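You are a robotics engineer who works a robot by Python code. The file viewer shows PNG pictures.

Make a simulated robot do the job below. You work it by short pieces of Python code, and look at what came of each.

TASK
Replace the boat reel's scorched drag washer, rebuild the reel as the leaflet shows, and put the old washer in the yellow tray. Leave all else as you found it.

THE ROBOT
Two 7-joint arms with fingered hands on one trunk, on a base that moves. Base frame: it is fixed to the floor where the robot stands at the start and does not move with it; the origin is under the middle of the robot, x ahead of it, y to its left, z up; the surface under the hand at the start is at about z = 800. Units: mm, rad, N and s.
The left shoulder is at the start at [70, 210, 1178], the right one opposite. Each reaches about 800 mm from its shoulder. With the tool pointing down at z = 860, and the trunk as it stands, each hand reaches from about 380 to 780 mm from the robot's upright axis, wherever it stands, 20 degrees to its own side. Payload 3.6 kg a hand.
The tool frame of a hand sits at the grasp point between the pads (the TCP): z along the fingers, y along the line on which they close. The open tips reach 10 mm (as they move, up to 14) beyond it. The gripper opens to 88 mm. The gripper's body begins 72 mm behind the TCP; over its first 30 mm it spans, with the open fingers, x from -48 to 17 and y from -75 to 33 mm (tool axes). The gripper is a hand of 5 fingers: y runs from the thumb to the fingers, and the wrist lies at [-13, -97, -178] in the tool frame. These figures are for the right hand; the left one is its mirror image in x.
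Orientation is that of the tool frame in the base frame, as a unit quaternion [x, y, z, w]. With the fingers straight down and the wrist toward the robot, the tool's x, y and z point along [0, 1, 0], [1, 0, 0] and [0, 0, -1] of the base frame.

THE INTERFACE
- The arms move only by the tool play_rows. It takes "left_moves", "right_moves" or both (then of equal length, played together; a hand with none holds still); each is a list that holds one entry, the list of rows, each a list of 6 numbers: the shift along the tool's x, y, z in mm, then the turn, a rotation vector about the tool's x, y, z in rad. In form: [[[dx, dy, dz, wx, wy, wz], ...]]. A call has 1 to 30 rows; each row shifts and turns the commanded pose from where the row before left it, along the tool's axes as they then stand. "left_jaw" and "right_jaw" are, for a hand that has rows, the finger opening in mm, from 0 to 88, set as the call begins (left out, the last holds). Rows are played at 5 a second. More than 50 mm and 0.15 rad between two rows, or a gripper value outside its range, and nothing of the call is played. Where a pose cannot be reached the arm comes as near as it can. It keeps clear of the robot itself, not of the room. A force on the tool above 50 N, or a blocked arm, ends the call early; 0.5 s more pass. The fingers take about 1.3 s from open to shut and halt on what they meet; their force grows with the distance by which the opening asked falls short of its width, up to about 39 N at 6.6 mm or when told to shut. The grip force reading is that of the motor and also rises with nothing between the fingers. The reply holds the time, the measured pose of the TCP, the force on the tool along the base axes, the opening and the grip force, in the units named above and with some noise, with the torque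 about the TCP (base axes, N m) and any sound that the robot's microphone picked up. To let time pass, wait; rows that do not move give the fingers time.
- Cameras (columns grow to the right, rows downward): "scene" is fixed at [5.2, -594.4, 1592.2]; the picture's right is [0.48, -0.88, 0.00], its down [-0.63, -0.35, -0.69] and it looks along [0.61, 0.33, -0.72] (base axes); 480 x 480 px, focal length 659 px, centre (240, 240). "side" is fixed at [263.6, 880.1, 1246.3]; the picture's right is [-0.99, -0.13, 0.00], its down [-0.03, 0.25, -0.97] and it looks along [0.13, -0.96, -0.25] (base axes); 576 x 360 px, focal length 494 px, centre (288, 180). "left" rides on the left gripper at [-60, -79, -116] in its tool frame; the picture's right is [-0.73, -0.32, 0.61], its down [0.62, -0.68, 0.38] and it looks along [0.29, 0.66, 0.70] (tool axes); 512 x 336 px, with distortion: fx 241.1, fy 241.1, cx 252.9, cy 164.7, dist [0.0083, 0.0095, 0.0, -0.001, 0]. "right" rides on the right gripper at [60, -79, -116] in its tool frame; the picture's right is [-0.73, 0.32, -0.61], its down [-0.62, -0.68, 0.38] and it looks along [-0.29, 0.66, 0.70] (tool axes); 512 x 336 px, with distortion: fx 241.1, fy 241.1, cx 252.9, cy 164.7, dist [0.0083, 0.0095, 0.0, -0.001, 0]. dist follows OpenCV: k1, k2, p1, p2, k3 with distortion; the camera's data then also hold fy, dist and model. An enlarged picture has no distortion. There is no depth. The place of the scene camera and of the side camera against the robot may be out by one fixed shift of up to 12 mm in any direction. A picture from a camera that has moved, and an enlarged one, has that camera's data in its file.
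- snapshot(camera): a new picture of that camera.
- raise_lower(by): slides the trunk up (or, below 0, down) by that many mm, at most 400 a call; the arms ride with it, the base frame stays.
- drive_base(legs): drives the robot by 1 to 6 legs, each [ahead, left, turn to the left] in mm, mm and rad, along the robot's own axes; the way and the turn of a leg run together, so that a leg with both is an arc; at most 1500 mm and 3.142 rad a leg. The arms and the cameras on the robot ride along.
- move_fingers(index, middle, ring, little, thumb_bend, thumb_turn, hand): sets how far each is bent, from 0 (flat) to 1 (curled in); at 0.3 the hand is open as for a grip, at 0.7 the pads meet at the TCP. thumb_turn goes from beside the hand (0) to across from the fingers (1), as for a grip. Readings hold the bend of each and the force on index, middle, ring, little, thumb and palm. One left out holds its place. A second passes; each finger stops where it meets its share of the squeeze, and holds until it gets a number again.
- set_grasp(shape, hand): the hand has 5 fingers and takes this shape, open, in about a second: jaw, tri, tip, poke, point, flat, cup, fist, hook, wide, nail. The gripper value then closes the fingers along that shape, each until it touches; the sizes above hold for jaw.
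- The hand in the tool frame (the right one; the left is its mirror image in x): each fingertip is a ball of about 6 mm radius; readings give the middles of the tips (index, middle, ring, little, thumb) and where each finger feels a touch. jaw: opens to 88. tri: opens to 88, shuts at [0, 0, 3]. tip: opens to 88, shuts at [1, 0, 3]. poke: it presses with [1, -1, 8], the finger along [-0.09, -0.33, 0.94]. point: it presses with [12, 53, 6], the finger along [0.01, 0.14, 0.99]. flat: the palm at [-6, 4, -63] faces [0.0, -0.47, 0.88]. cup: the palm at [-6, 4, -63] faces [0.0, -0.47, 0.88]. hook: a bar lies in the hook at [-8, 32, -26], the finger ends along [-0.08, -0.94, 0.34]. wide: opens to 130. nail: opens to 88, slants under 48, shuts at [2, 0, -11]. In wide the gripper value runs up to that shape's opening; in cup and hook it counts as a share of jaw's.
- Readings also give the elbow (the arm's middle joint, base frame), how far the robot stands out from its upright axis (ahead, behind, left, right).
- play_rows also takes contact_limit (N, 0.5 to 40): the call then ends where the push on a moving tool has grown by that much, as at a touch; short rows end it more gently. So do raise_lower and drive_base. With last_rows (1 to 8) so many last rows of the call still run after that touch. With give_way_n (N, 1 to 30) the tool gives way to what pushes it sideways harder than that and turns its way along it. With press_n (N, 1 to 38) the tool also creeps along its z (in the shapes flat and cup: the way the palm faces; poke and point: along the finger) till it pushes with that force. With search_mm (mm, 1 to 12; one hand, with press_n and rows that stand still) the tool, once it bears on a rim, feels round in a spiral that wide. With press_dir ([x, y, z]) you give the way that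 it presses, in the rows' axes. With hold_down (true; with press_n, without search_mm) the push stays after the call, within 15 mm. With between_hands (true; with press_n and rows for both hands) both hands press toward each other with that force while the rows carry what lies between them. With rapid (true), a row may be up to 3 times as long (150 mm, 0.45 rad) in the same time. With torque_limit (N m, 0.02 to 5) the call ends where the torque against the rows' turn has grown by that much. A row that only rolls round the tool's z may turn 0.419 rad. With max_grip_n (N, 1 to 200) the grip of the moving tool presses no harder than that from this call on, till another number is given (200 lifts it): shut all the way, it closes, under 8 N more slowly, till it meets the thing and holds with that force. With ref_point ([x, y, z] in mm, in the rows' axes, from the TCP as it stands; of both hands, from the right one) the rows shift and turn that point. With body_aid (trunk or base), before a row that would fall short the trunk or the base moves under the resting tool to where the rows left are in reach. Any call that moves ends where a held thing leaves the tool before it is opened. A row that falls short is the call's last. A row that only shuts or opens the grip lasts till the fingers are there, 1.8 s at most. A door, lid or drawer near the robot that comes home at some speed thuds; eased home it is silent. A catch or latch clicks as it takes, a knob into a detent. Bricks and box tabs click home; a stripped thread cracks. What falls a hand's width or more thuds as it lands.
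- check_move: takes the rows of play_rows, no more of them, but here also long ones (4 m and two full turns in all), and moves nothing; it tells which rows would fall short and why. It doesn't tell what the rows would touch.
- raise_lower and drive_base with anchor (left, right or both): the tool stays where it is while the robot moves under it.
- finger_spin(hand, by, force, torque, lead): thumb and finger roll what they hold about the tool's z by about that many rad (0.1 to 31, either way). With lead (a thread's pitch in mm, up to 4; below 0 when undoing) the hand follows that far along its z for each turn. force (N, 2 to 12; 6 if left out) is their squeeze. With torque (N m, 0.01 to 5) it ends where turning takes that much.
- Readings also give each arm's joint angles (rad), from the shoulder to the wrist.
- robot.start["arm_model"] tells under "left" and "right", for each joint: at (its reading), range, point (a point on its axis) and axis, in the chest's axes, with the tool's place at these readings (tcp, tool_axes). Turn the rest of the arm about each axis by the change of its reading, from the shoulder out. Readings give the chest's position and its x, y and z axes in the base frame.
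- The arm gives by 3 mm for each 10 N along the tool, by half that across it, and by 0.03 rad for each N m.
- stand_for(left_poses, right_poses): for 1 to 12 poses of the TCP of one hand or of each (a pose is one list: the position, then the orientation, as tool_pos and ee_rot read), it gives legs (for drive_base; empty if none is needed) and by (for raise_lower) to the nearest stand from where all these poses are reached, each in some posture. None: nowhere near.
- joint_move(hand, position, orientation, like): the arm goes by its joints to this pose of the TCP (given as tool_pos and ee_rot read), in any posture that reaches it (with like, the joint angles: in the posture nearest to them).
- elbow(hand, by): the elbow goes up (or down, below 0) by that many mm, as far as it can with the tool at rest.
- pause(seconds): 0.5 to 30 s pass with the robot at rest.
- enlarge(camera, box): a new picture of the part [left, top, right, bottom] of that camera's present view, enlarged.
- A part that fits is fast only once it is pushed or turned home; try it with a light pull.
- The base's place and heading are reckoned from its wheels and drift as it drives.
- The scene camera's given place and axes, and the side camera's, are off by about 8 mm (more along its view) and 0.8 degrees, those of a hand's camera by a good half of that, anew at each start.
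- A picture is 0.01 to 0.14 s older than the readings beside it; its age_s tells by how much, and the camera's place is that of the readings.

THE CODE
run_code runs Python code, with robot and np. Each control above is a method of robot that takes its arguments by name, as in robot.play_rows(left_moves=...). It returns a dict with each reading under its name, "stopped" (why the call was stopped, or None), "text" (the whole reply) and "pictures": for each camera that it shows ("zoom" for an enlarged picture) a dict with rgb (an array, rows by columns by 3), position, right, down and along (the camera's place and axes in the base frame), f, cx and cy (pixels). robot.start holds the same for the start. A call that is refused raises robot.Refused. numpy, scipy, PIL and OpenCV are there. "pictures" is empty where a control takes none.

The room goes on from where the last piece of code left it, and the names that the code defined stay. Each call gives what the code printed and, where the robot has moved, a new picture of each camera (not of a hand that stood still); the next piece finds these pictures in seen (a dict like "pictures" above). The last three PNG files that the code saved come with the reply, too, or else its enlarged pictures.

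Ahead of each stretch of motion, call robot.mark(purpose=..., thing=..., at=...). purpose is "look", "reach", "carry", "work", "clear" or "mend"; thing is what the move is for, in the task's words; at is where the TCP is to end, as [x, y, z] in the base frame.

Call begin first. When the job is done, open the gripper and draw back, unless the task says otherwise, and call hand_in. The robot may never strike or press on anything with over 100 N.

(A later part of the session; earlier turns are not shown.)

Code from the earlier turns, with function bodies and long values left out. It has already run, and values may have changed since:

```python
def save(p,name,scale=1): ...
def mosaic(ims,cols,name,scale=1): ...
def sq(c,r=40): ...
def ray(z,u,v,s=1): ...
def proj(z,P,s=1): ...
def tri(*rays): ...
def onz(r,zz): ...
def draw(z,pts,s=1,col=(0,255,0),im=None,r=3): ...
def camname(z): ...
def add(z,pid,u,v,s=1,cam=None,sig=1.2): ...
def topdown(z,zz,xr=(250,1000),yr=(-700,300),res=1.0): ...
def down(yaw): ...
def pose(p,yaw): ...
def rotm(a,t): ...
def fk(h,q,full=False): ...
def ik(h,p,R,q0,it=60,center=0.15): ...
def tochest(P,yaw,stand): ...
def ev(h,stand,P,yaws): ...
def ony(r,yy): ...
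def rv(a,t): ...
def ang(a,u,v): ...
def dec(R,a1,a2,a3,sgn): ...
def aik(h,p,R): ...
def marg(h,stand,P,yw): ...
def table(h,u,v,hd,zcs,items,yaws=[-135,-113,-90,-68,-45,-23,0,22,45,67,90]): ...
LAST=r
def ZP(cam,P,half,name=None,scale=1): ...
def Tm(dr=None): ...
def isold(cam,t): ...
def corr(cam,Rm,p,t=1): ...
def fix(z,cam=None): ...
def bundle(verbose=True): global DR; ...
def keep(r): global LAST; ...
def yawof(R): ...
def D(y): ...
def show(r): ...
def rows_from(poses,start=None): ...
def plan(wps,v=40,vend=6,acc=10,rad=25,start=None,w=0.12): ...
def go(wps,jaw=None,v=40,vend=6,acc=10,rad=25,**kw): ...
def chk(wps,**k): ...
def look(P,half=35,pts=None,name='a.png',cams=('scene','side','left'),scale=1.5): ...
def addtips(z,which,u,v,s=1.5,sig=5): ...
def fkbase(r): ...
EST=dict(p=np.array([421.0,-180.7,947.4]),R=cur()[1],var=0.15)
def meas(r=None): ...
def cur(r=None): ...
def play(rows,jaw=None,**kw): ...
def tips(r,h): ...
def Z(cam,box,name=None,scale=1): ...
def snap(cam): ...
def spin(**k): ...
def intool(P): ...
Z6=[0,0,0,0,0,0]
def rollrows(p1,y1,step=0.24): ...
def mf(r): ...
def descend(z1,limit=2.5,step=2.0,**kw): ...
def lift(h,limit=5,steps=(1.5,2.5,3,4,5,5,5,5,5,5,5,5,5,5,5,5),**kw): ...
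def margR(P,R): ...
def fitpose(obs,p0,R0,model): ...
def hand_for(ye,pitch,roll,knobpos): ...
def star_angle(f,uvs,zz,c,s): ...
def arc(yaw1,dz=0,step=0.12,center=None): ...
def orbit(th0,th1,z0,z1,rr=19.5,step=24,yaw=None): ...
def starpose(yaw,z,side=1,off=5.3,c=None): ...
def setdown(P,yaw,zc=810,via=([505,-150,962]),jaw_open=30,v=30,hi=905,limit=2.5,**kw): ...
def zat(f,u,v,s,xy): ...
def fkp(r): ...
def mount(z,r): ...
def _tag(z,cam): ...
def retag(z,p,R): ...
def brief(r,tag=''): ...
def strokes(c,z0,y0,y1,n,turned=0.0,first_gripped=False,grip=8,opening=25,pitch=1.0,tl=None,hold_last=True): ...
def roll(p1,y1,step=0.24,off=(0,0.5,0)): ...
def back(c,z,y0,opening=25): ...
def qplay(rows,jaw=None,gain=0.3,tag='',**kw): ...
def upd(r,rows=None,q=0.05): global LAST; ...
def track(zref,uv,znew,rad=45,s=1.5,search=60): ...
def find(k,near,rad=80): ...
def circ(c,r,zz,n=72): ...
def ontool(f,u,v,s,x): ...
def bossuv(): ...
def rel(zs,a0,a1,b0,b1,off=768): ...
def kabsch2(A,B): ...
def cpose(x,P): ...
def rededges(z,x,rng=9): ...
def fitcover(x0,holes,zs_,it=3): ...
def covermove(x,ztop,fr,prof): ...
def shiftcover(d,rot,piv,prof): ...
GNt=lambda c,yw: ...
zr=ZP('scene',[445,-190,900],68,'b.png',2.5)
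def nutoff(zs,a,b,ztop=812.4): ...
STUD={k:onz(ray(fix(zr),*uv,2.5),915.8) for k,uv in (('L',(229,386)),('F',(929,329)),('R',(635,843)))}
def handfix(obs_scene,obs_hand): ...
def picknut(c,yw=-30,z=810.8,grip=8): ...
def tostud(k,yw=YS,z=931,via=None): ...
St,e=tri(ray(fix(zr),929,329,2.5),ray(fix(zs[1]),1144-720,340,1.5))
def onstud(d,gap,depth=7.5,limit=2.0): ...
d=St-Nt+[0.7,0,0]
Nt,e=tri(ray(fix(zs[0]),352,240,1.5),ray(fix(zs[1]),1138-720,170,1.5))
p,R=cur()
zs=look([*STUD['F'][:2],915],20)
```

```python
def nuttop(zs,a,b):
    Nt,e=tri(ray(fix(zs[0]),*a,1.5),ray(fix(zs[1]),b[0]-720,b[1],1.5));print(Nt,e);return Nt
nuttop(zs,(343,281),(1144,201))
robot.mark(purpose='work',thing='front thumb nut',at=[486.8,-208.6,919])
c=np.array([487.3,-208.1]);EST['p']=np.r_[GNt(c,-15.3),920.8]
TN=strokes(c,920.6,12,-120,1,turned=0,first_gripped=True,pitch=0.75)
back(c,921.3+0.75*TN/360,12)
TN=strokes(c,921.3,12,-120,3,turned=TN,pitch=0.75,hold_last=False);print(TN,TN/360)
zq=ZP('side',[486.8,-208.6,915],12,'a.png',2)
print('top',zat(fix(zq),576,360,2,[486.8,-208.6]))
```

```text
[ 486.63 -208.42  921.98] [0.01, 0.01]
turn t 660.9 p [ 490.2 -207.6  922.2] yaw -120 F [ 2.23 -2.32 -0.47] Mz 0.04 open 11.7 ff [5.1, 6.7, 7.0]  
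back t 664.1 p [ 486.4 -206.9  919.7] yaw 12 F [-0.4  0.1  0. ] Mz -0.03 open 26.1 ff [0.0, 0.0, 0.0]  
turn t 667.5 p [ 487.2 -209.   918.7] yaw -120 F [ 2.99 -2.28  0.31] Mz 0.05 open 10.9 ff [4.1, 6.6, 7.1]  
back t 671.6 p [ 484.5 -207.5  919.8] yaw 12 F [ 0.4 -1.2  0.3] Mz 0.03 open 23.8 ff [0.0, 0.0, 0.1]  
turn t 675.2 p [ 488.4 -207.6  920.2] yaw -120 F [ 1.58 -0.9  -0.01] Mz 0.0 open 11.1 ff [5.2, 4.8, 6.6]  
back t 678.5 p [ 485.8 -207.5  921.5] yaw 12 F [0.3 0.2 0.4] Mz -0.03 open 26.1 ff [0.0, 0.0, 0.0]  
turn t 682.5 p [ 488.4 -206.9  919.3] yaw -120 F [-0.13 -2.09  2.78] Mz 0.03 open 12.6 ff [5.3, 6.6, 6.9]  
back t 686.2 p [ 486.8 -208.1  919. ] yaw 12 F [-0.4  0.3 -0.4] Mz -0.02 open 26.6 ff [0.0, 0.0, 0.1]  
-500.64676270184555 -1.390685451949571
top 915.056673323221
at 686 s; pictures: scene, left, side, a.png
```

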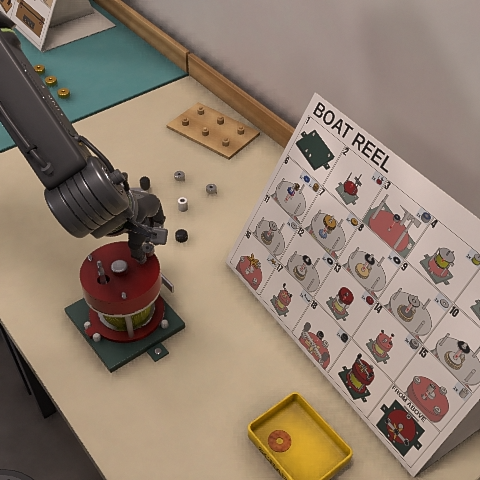

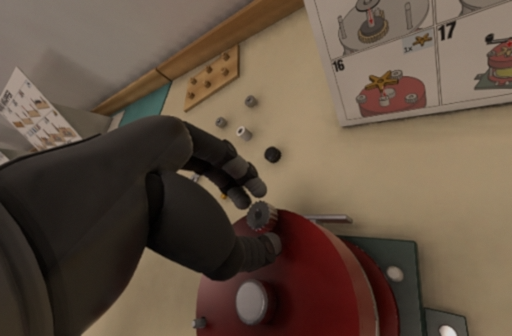

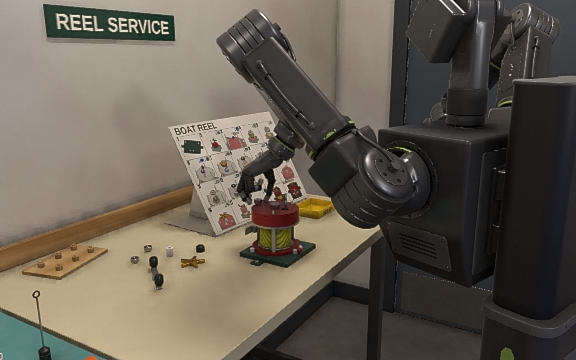

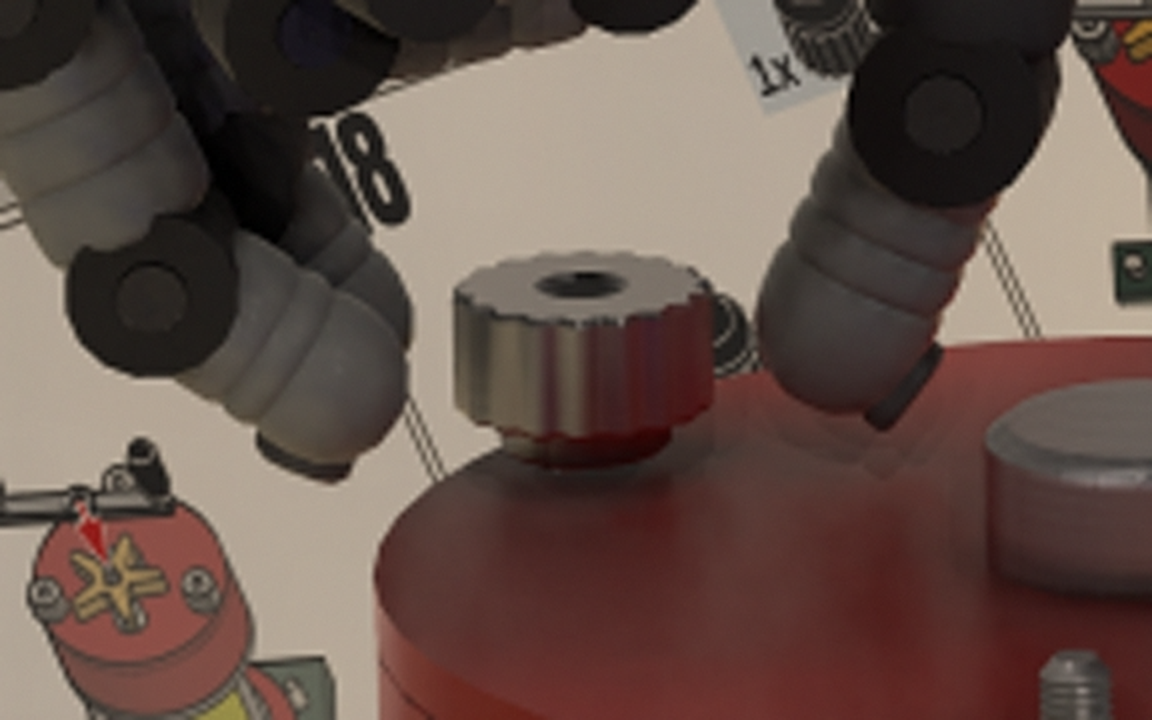

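```python
print('top',zat(fix(zq),582,284,2,[486.6,-208.4]))
c=c+[0.35,-0.4]
def tighten(c,z0,y0,y1,n,TN,grip=12,tl=0.10,pitch=0.8):
    for k in range(n):
        ya=yawof(cur()[1]);d=y1-ya
        qplay([Z6],jaw=0,max_grip_n=grip,tag='grip')
        r=qplay(roll([*c,z0+pitch*(TN+d)/360],y1,step=0.2)+[Z6,Z6],tag='turn',torque_limit=tl)
        TN+=yawof(cur()[1])-ya
        if r['stopped']: print(r['stopped']);return TN,True
        if k<n-1: back(c,z0+pitch*TN/360,y0)
    return TN,False
TN,st=tighten(c,921.5,12,-120,4,TN);print(TN,TN/360,st)
zq=ZP('side',[486.8,-208.6,915],12,'a.png',2);zq2=ZP('scene',[486.8,-208.6,915],20,'b.png',2)
```

```text
top 920.7877126198979
grip t 687.8 p [ 486.3 -208.   918.9] yaw 12 F [0.38 0.35 0.17] Mz 0.04 open 11.7 ff [4.5, 3.5, 6.4]  
turn t 691.0 p [ 487.4 -207.9  920. ] yaw -120 F [ 0.4  -1.57 -0.54] Mz 0.0 open 11.0 ff [8.7, 7.9, 10.1]  
back t 694.3 p [ 485.7 -208.1  919.8] yaw 12 F [ 0.  -0.4 -0.2] Mz 0.0 open 24.2 ff [0.1, 0.0, 0.1]  
grip t 695.9 p [ 487.  -209.   919.6] yaw 12 F [ 0.63 -0.21  0.09] Mz 0.0 open 12.1 ff [5.9, 5.2, 8.4]  
turn t 699.4 p [ 487.6 -208.   919.2] yaw -120 F [ 0.6 -1.9  0.2] Mz 0.01 open 9.8 ff [9.5, 8.4, 10.6]  
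back t 702.6 p [ 485.9 -208.1  919.5] yaw 12 F [-0.4  0.  -0.8] Mz 0.01 open 24.6 ff [0.0, 0.0, 0.1]  
grip t 704.1 p [ 487.8 -209.   918. ] yaw 12 F [ 0.57 -0.36 -0.13] Mz 0.02 open 10.6 ff [6.2, 5.9, 10.4]  
turn t 707.8 p [ 486.6 -206.5  918.6] yaw -120 F [-1.55  1.19  0.  ] Mz 0.0 open 9.8 ff [6.5, 6.8, 11.6]  
back t 711.0 p [ 488.6 -209.9  919.1] yaw 12 F [-0.3 -0.2  0. ] Mz 0.0 open 24.0 ff [0.0, 0.0, 0.0]  
grip t 713.2 p [ 488.4 -210.2  919. ] yaw 12 F [-0.14 -0.96 -0.04] Mz 0.02 open 9.6 ff [4.1, 4.5, 9.9]  
turn t 716.4 p [ 487.9 -205.4  919.4] yaw -120 F [-2.74  0.59  0.17] Mz 0.06 open 9.0 ff [5.8, 8.4, 9.7]  
-1028.4819393693613 -2.8568942760260034 False
at 716 s; pictures: scene, left, side, a.png, b.png
```

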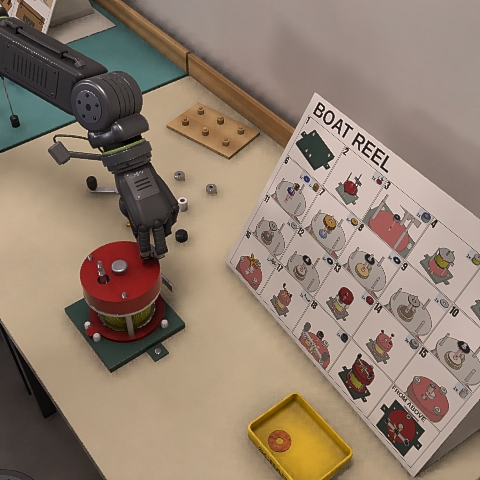

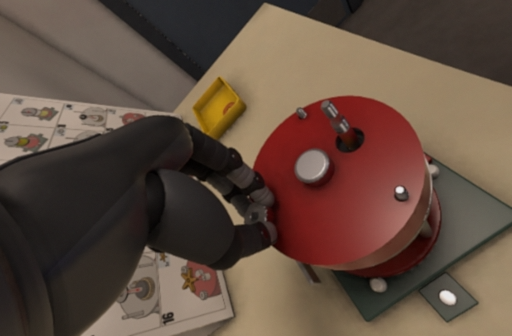

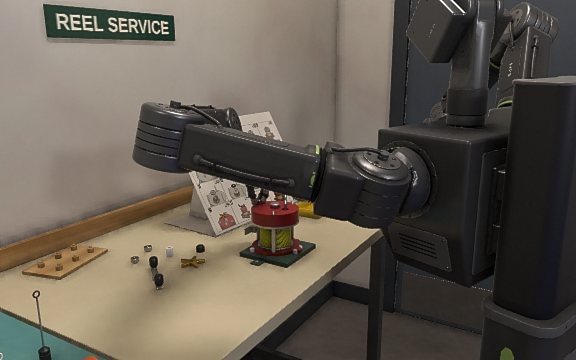

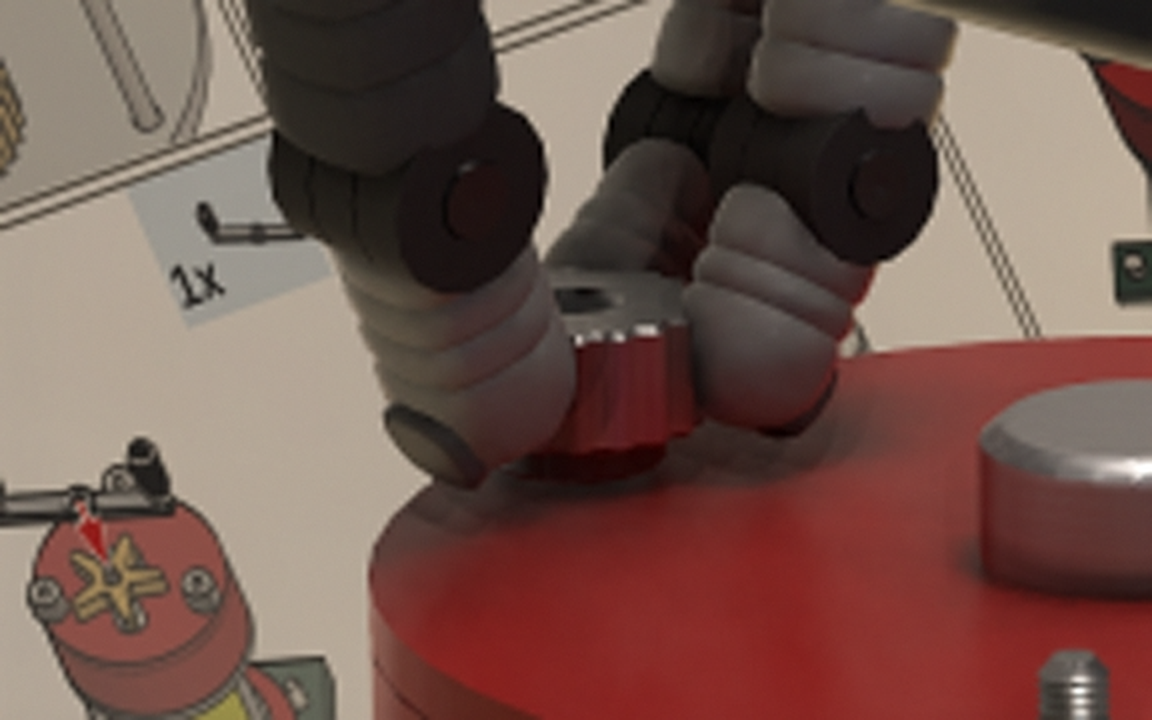

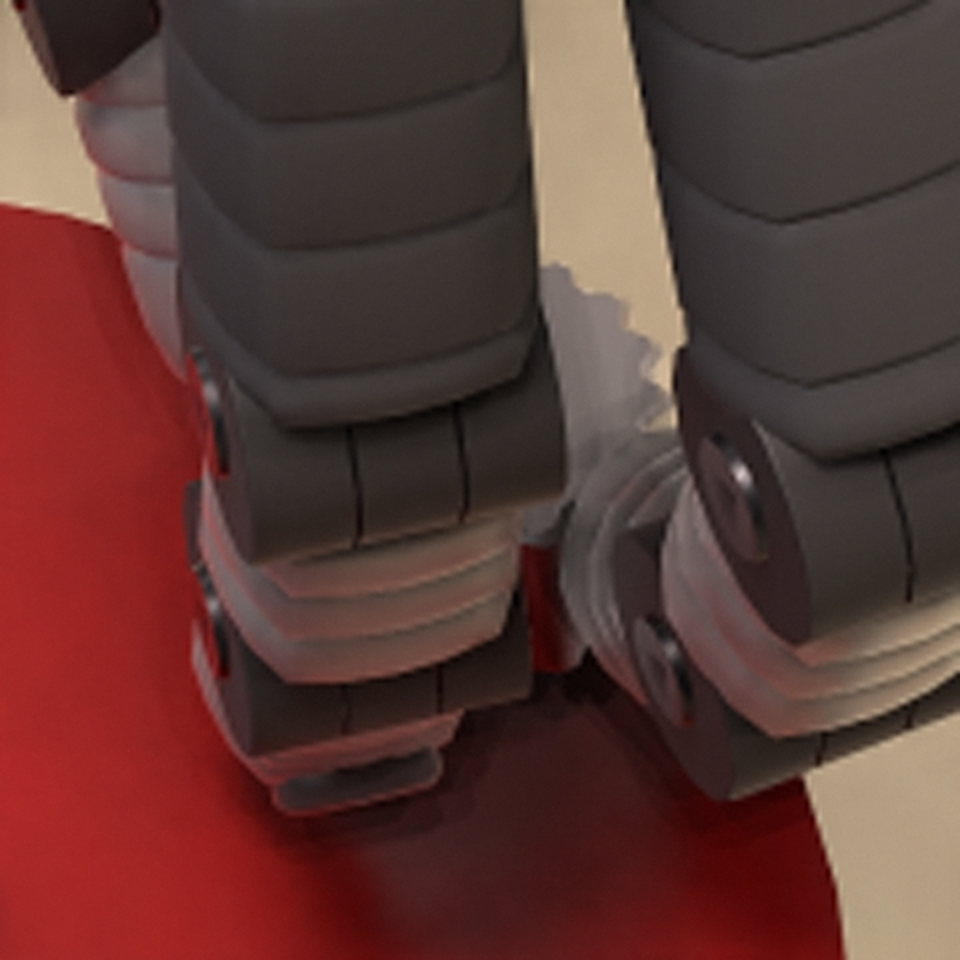

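```python
c=c+[-0.4,0.1]
back(c,919.1,12)
zq=ZP('side',[486.8,-208.6,915],12,'b.png',2)
TN,st=tighten(c,919.1-0.8*TN/360+0.1,12,-120,1,TN,grip=16,tl=0.12);print(TN,TN/360,st)
zq2=ZP('side',[486.8,-208.6,915],12,'a.png',2);print(LAST['left_moment'])
```

```text
back t 719.7 p [ 486.4 -208.6  919.2] yaw 12 F [ 0.8 -0.3 -0.1] Mz 0.02 open 25.0 ff [0.0, 0.0, 0.0]  
grip t 721.4 p [ 486.4 -208.8  918.8] yaw 12 F [ 0.28 -0.09  0.09] Mz -0.05 open 11.1 ff [6.5, 5.4, 9.7]  
turn t 725.1 p [ 488.2 -206.9  918.4] yaw -120 F [-0.2  -0.43  0.19] Mz 0.03 open 9.5 ff [8.0, 7.4, 14.4]  
-1160.5144176806725 -3.2236511602240903 False
[-0.04, -0.03, 0.03]
at 725 s; pictures: scene, side, b.png, a.png
```

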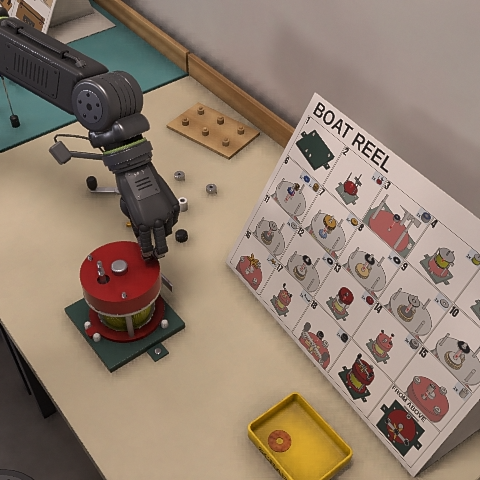

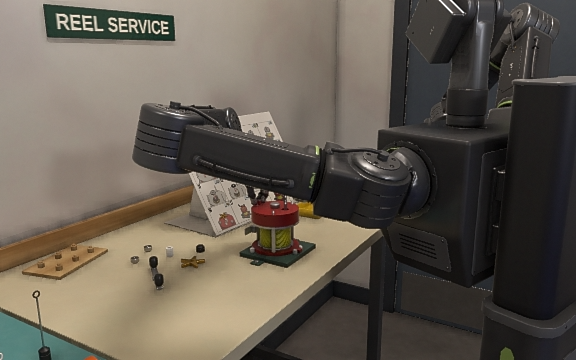

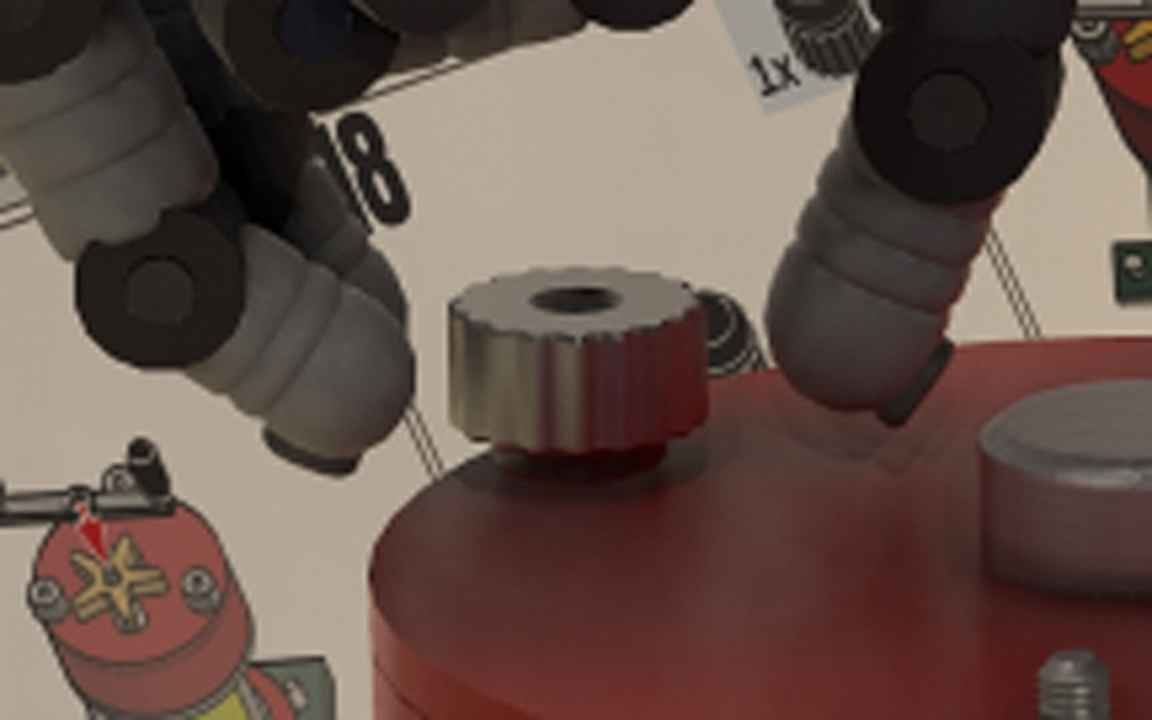

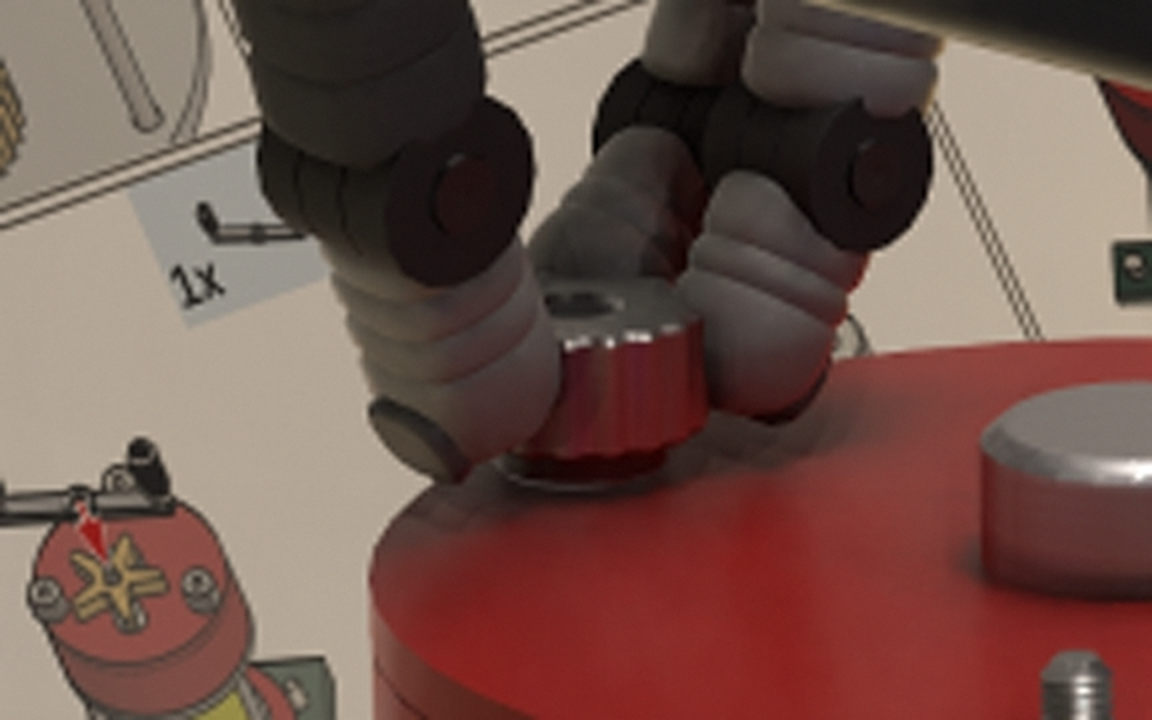

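```python
back(c,918.9,12)
TN,st=tighten(c,918.9-0.8*TN/360+0.1,12,-120,1,TN,grip=16,tl=0.12);print(TN,TN/360,st)
zq2=ZP('side',[486.8,-208.6,915],12,'a.png',2);print(LAST['left_moment'])
```

```text
back t 728.4 p [ 485.7 -209.2  918.4] yaw 12 F [-0.6  0.   0.4] Mz 0.0 open 25.0 ff [0.2, 0.0, 0.0]  
grip t 729.6 p [ 485.2 -211.5  919.7] yaw 12 F [-0.03 -0.64  0.18] Mz -0.04 open 11.5 ff [5.3, 6.1, 11.1]  
turn t 732.9 p [ 486.2 -205.7  919.3] yaw -120 F [-3.89  3.06  0.08] Mz 0.03 open 10.5 ff [1.6, 11.3, 15.6]  
-1292.6492030169168 -3.5906922306025466 False
[-0.04, 0.02, 0.03]
at 733 s; pictures: scene, side, a.png
```

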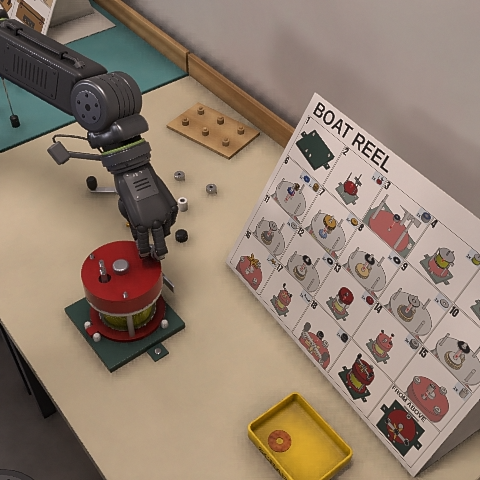

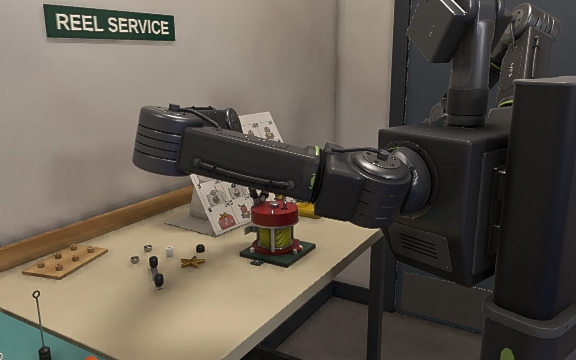

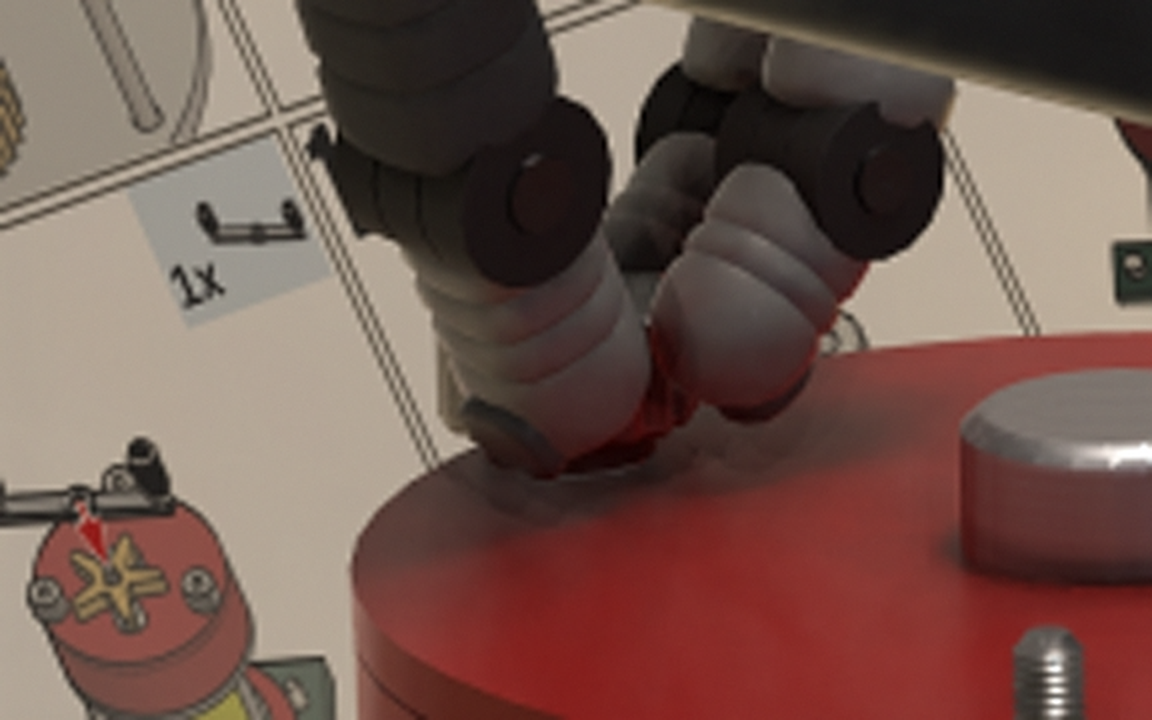

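```python
print(LAST['left_fingertips'],LAST.get('left_touch'))
robot.mark(purpose='clear',thing='front thumb nut',at=[487,-208.6,950])
r=qplay([Z6,Z6,Z6],jaw=27,tag='open')
zq2=ZP('side',[486.8,-208.6,915],12,'a.png',2);zr=ZP('scene',[445,-190,880],90,'b.png',2)
```

```text
[[-6.4, 6.3, 1.5], [8.9, 14.6, 3.6], [21.6, -3.6, -54.8], [31.0, -5.0, -58.8], [-2.2, -6.8, 2.1]] [[-3.3, 5.6, 0.4], [7.3, 10.6, 3.7], None, None, [-0.2, -3.8, 2.5]]
open t 735.1 p [ 484.4 -207.4  919.4] yaw -120 F [-1.14  0.97  0.27] Mz 0.01 open 28.4 ff [0.1, 0.0, 0.1]
at 735 s; pictures: scene, left, side, a.png, b.png
```

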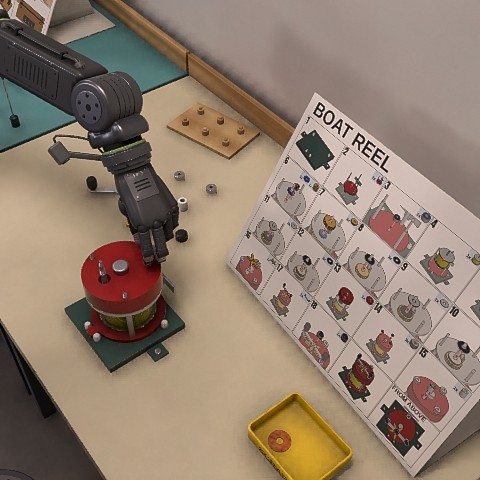

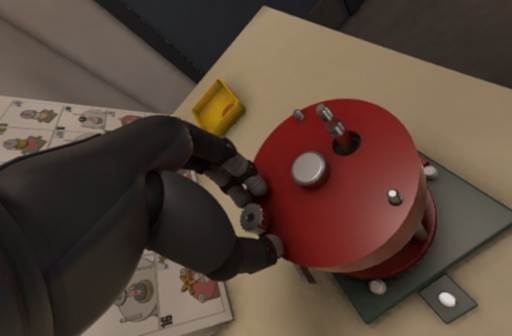

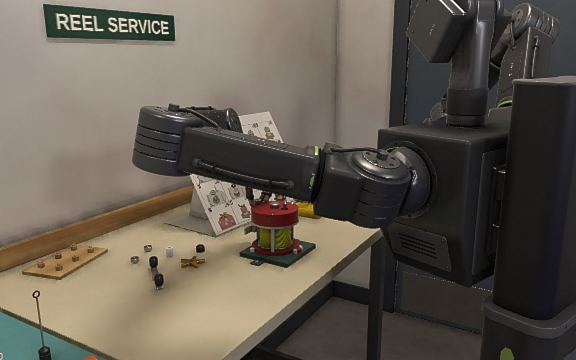

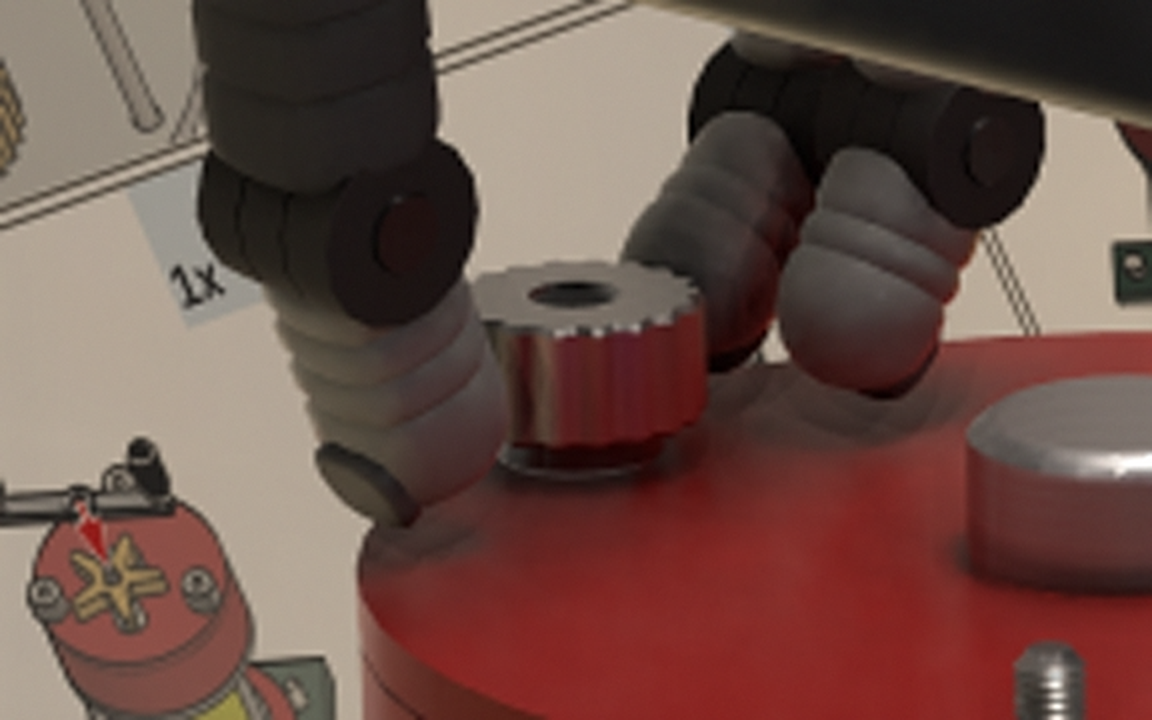

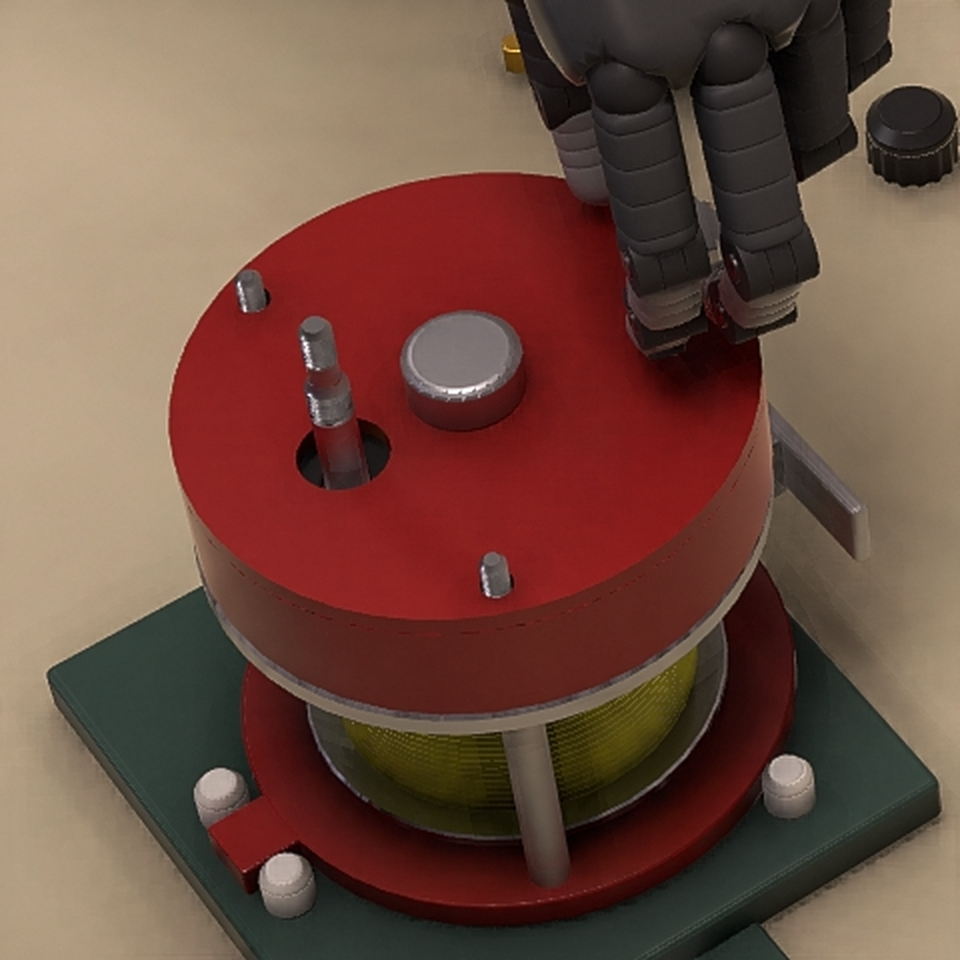

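```python
zl=ZP('left',[487,-209,918],20,'a.png',2)
print({k:onz(ray(fix(zr),*uv,2),915.5) for k,uv in (('L',(248,276)),('R',(494,559)))},onz(ray(fix(zr),314,326,2),944.3),STUD)
```

```text
{'L': array([ 443.2 , -144.69,  915.5 ]), 'R': array([ 409.27, -222.86,  915.5 ])} [ 420.29 -181.34  944.3 ] {'L': array([ 441.6 , -143.41,  915.8 ]), 'F': array([ 486.49, -208.85,  915.8 ]), 'R': array([ 408.41, -221.96,  915.8 ])}
at 735 s; pictures: a.png
```

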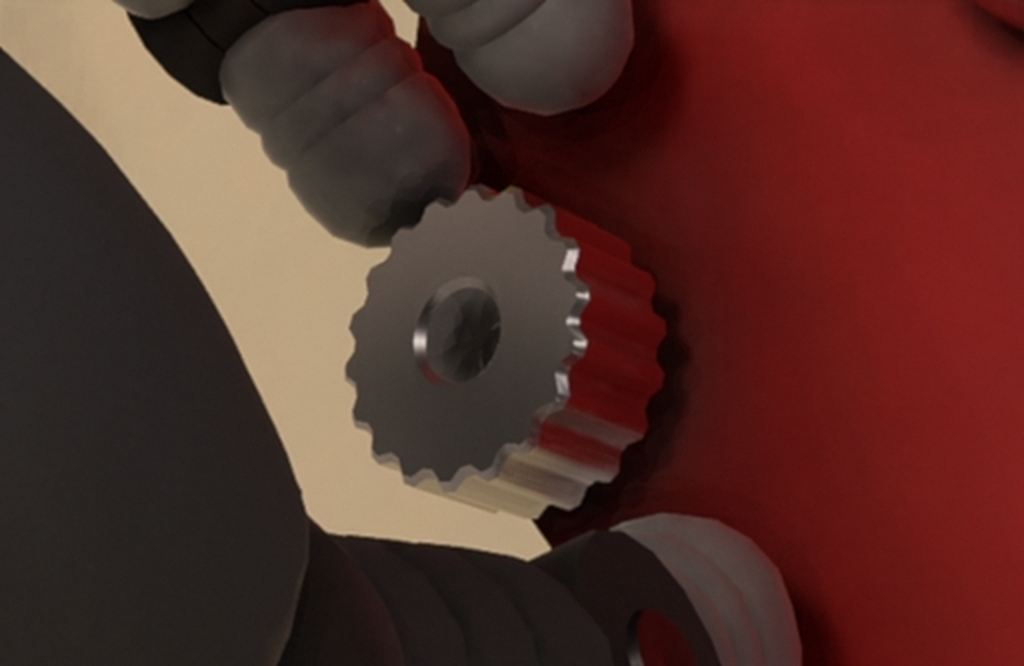

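```python
Nn=onz(ray(fix(zl),457,330,2),919.4);print(Nn,intool(Nn),cur()[0])
c=Nn[:2]
robot.mark(purpose='work',thing='front thumb nut',at=[*c,919])
back(c,919.0,-70)
zl=ZP('left',[*c,919],16)
r=qplay([Z6],jaw=0,max_grip_n=14,tag='grip')
zl1=ZP('left',[*c,919],16);zs1=ZP('side',[*c,915],12)
r=qplay(roll([*c,919.0],-97,step=0.08)+[Z6,Z6],tag='turn',torque_limit=0.06);print(r['stopped'],r['left_fingertips'],r['left_moment'])
zl2=ZP('left',[*c,919],16);zs2=ZP('side',[*c,915],12)
mosaic([zl,zl1,zl2,zs1,zs2],3,'a.png',1)
```

```text
[ 488.66 -211.66  919.4 ] [ 4.22  2.57 -0.35] [ 486.3  -207.32  919.04]
back t 736.8 p [ 489.3 -210.7  919.6] yaw -70 F [-0.3 -0.4  0.1] Mz 0.03 open 26.5 ff [0.1, 0.1, 0.0]  
grip t 738.2 p [ 489.3 -210.5  919.6] yaw -70 F [ 0.23 -0.23  0.17] Mz 0.01 open 11.6 ff [4.1, 3.2, 6.0]  
turn t 741.0 p [ 489.4 -211.7  920.2] yaw -97 F [ 3.5 -1.4  1.2] Mz 0.08 open 10.4 ff [9.3, 7.8, 10.9] stopped in row 8 (left hand): the torque grew by the amount asked; the commanded pose is now the measured one 
stopped in row 8 (left hand): the torque grew by the amount asked; the commanded pose is now the measured one [[-6.8, 12.2, 4.7], [7.0, 6.9, 1.8], [21.4, -3.9, -55.4], [31.0, -4.4, -59.7], [1.0, -11.2, 1.5]] [0.01, -0.07, 0.08]
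at 741 s; pictures: scene, left, side, a.png
```

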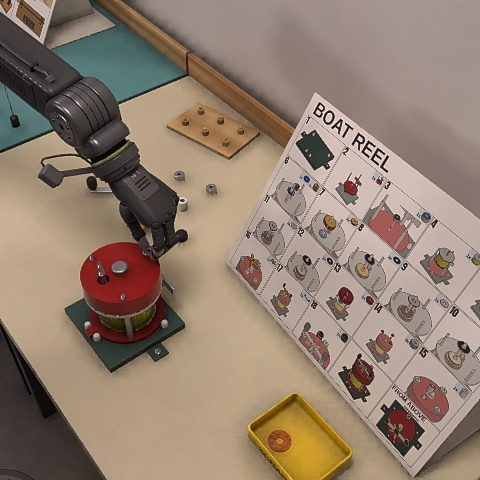

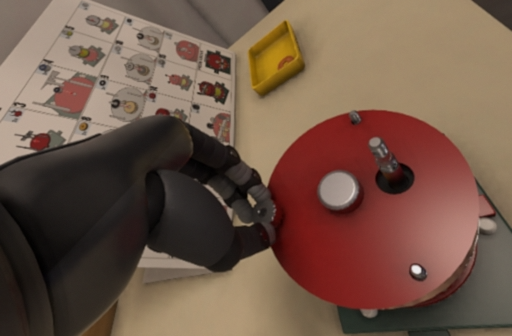

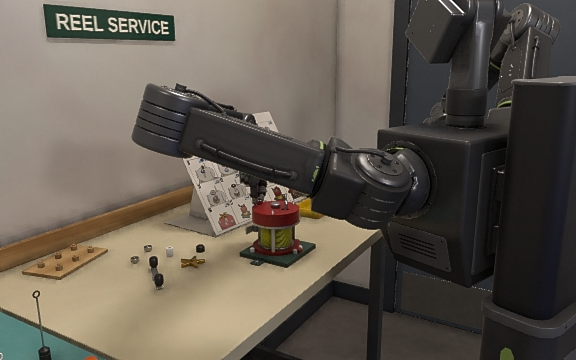

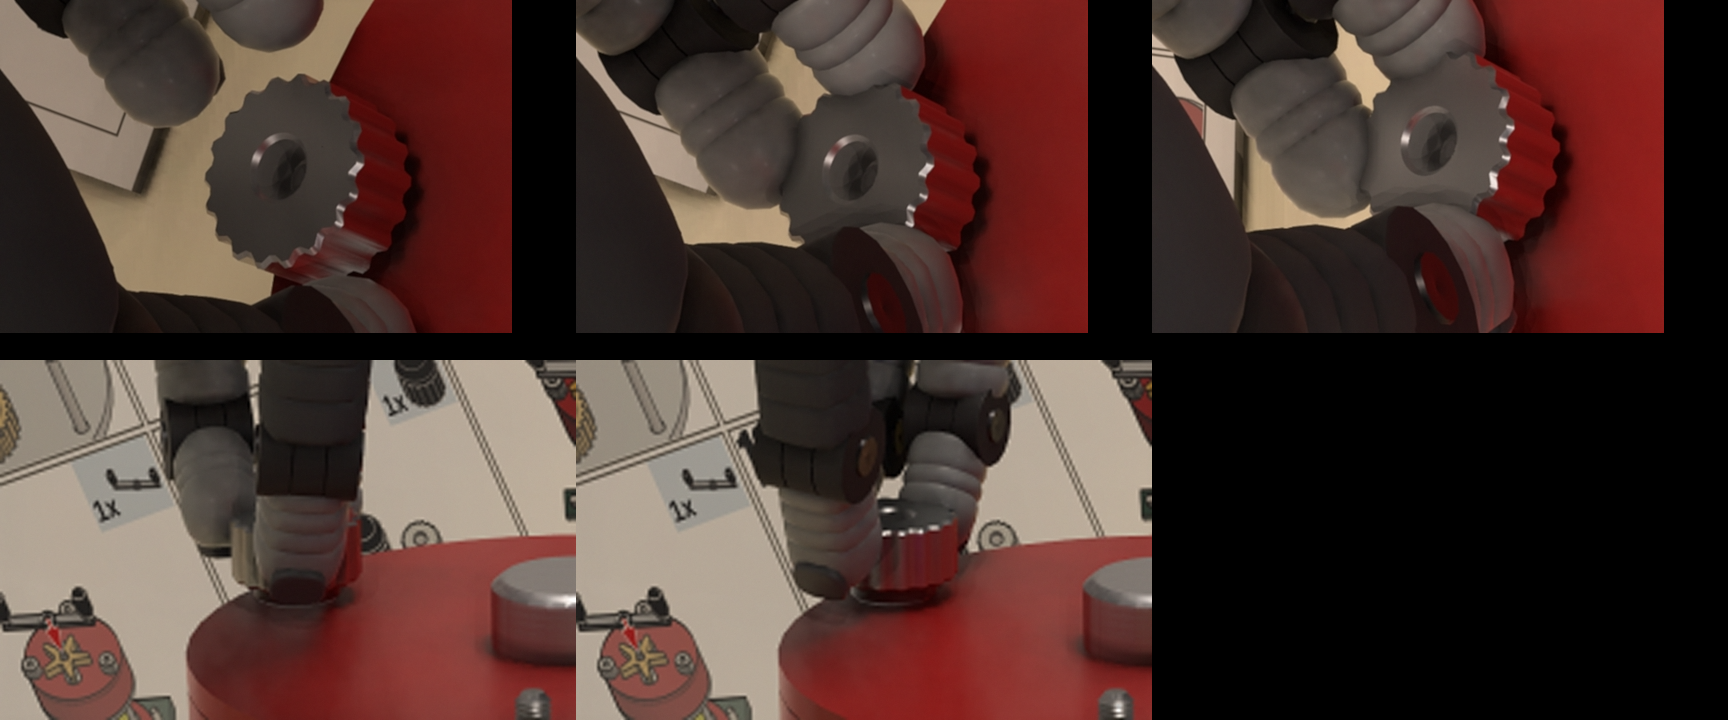

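```python
robot.mark(purpose='clear',thing='front thumb nut',at=[*c,950])
r=qplay([Z6,Z6],jaw=27,tag='open')
zR=ZP('scene',[738,-163,812],18);zL=ZP('scene',[742,-98,812],18);sR=ZP('side',[738,-163,808],12);sL=ZP('side',[742,-98,808],12)
mosaic([zR,zL,sR,sL],2,'a.png',1.5)
```

```text
open t 743.1 p [ 489.4 -211.7  920.6] yaw -97 F [ 0.24 -0.05 -0.11] Mz 0.0 open 27.2 ff [0.1, 0.0, 0.1]
at 743 s; pictures: scene, left, side, a.png
```

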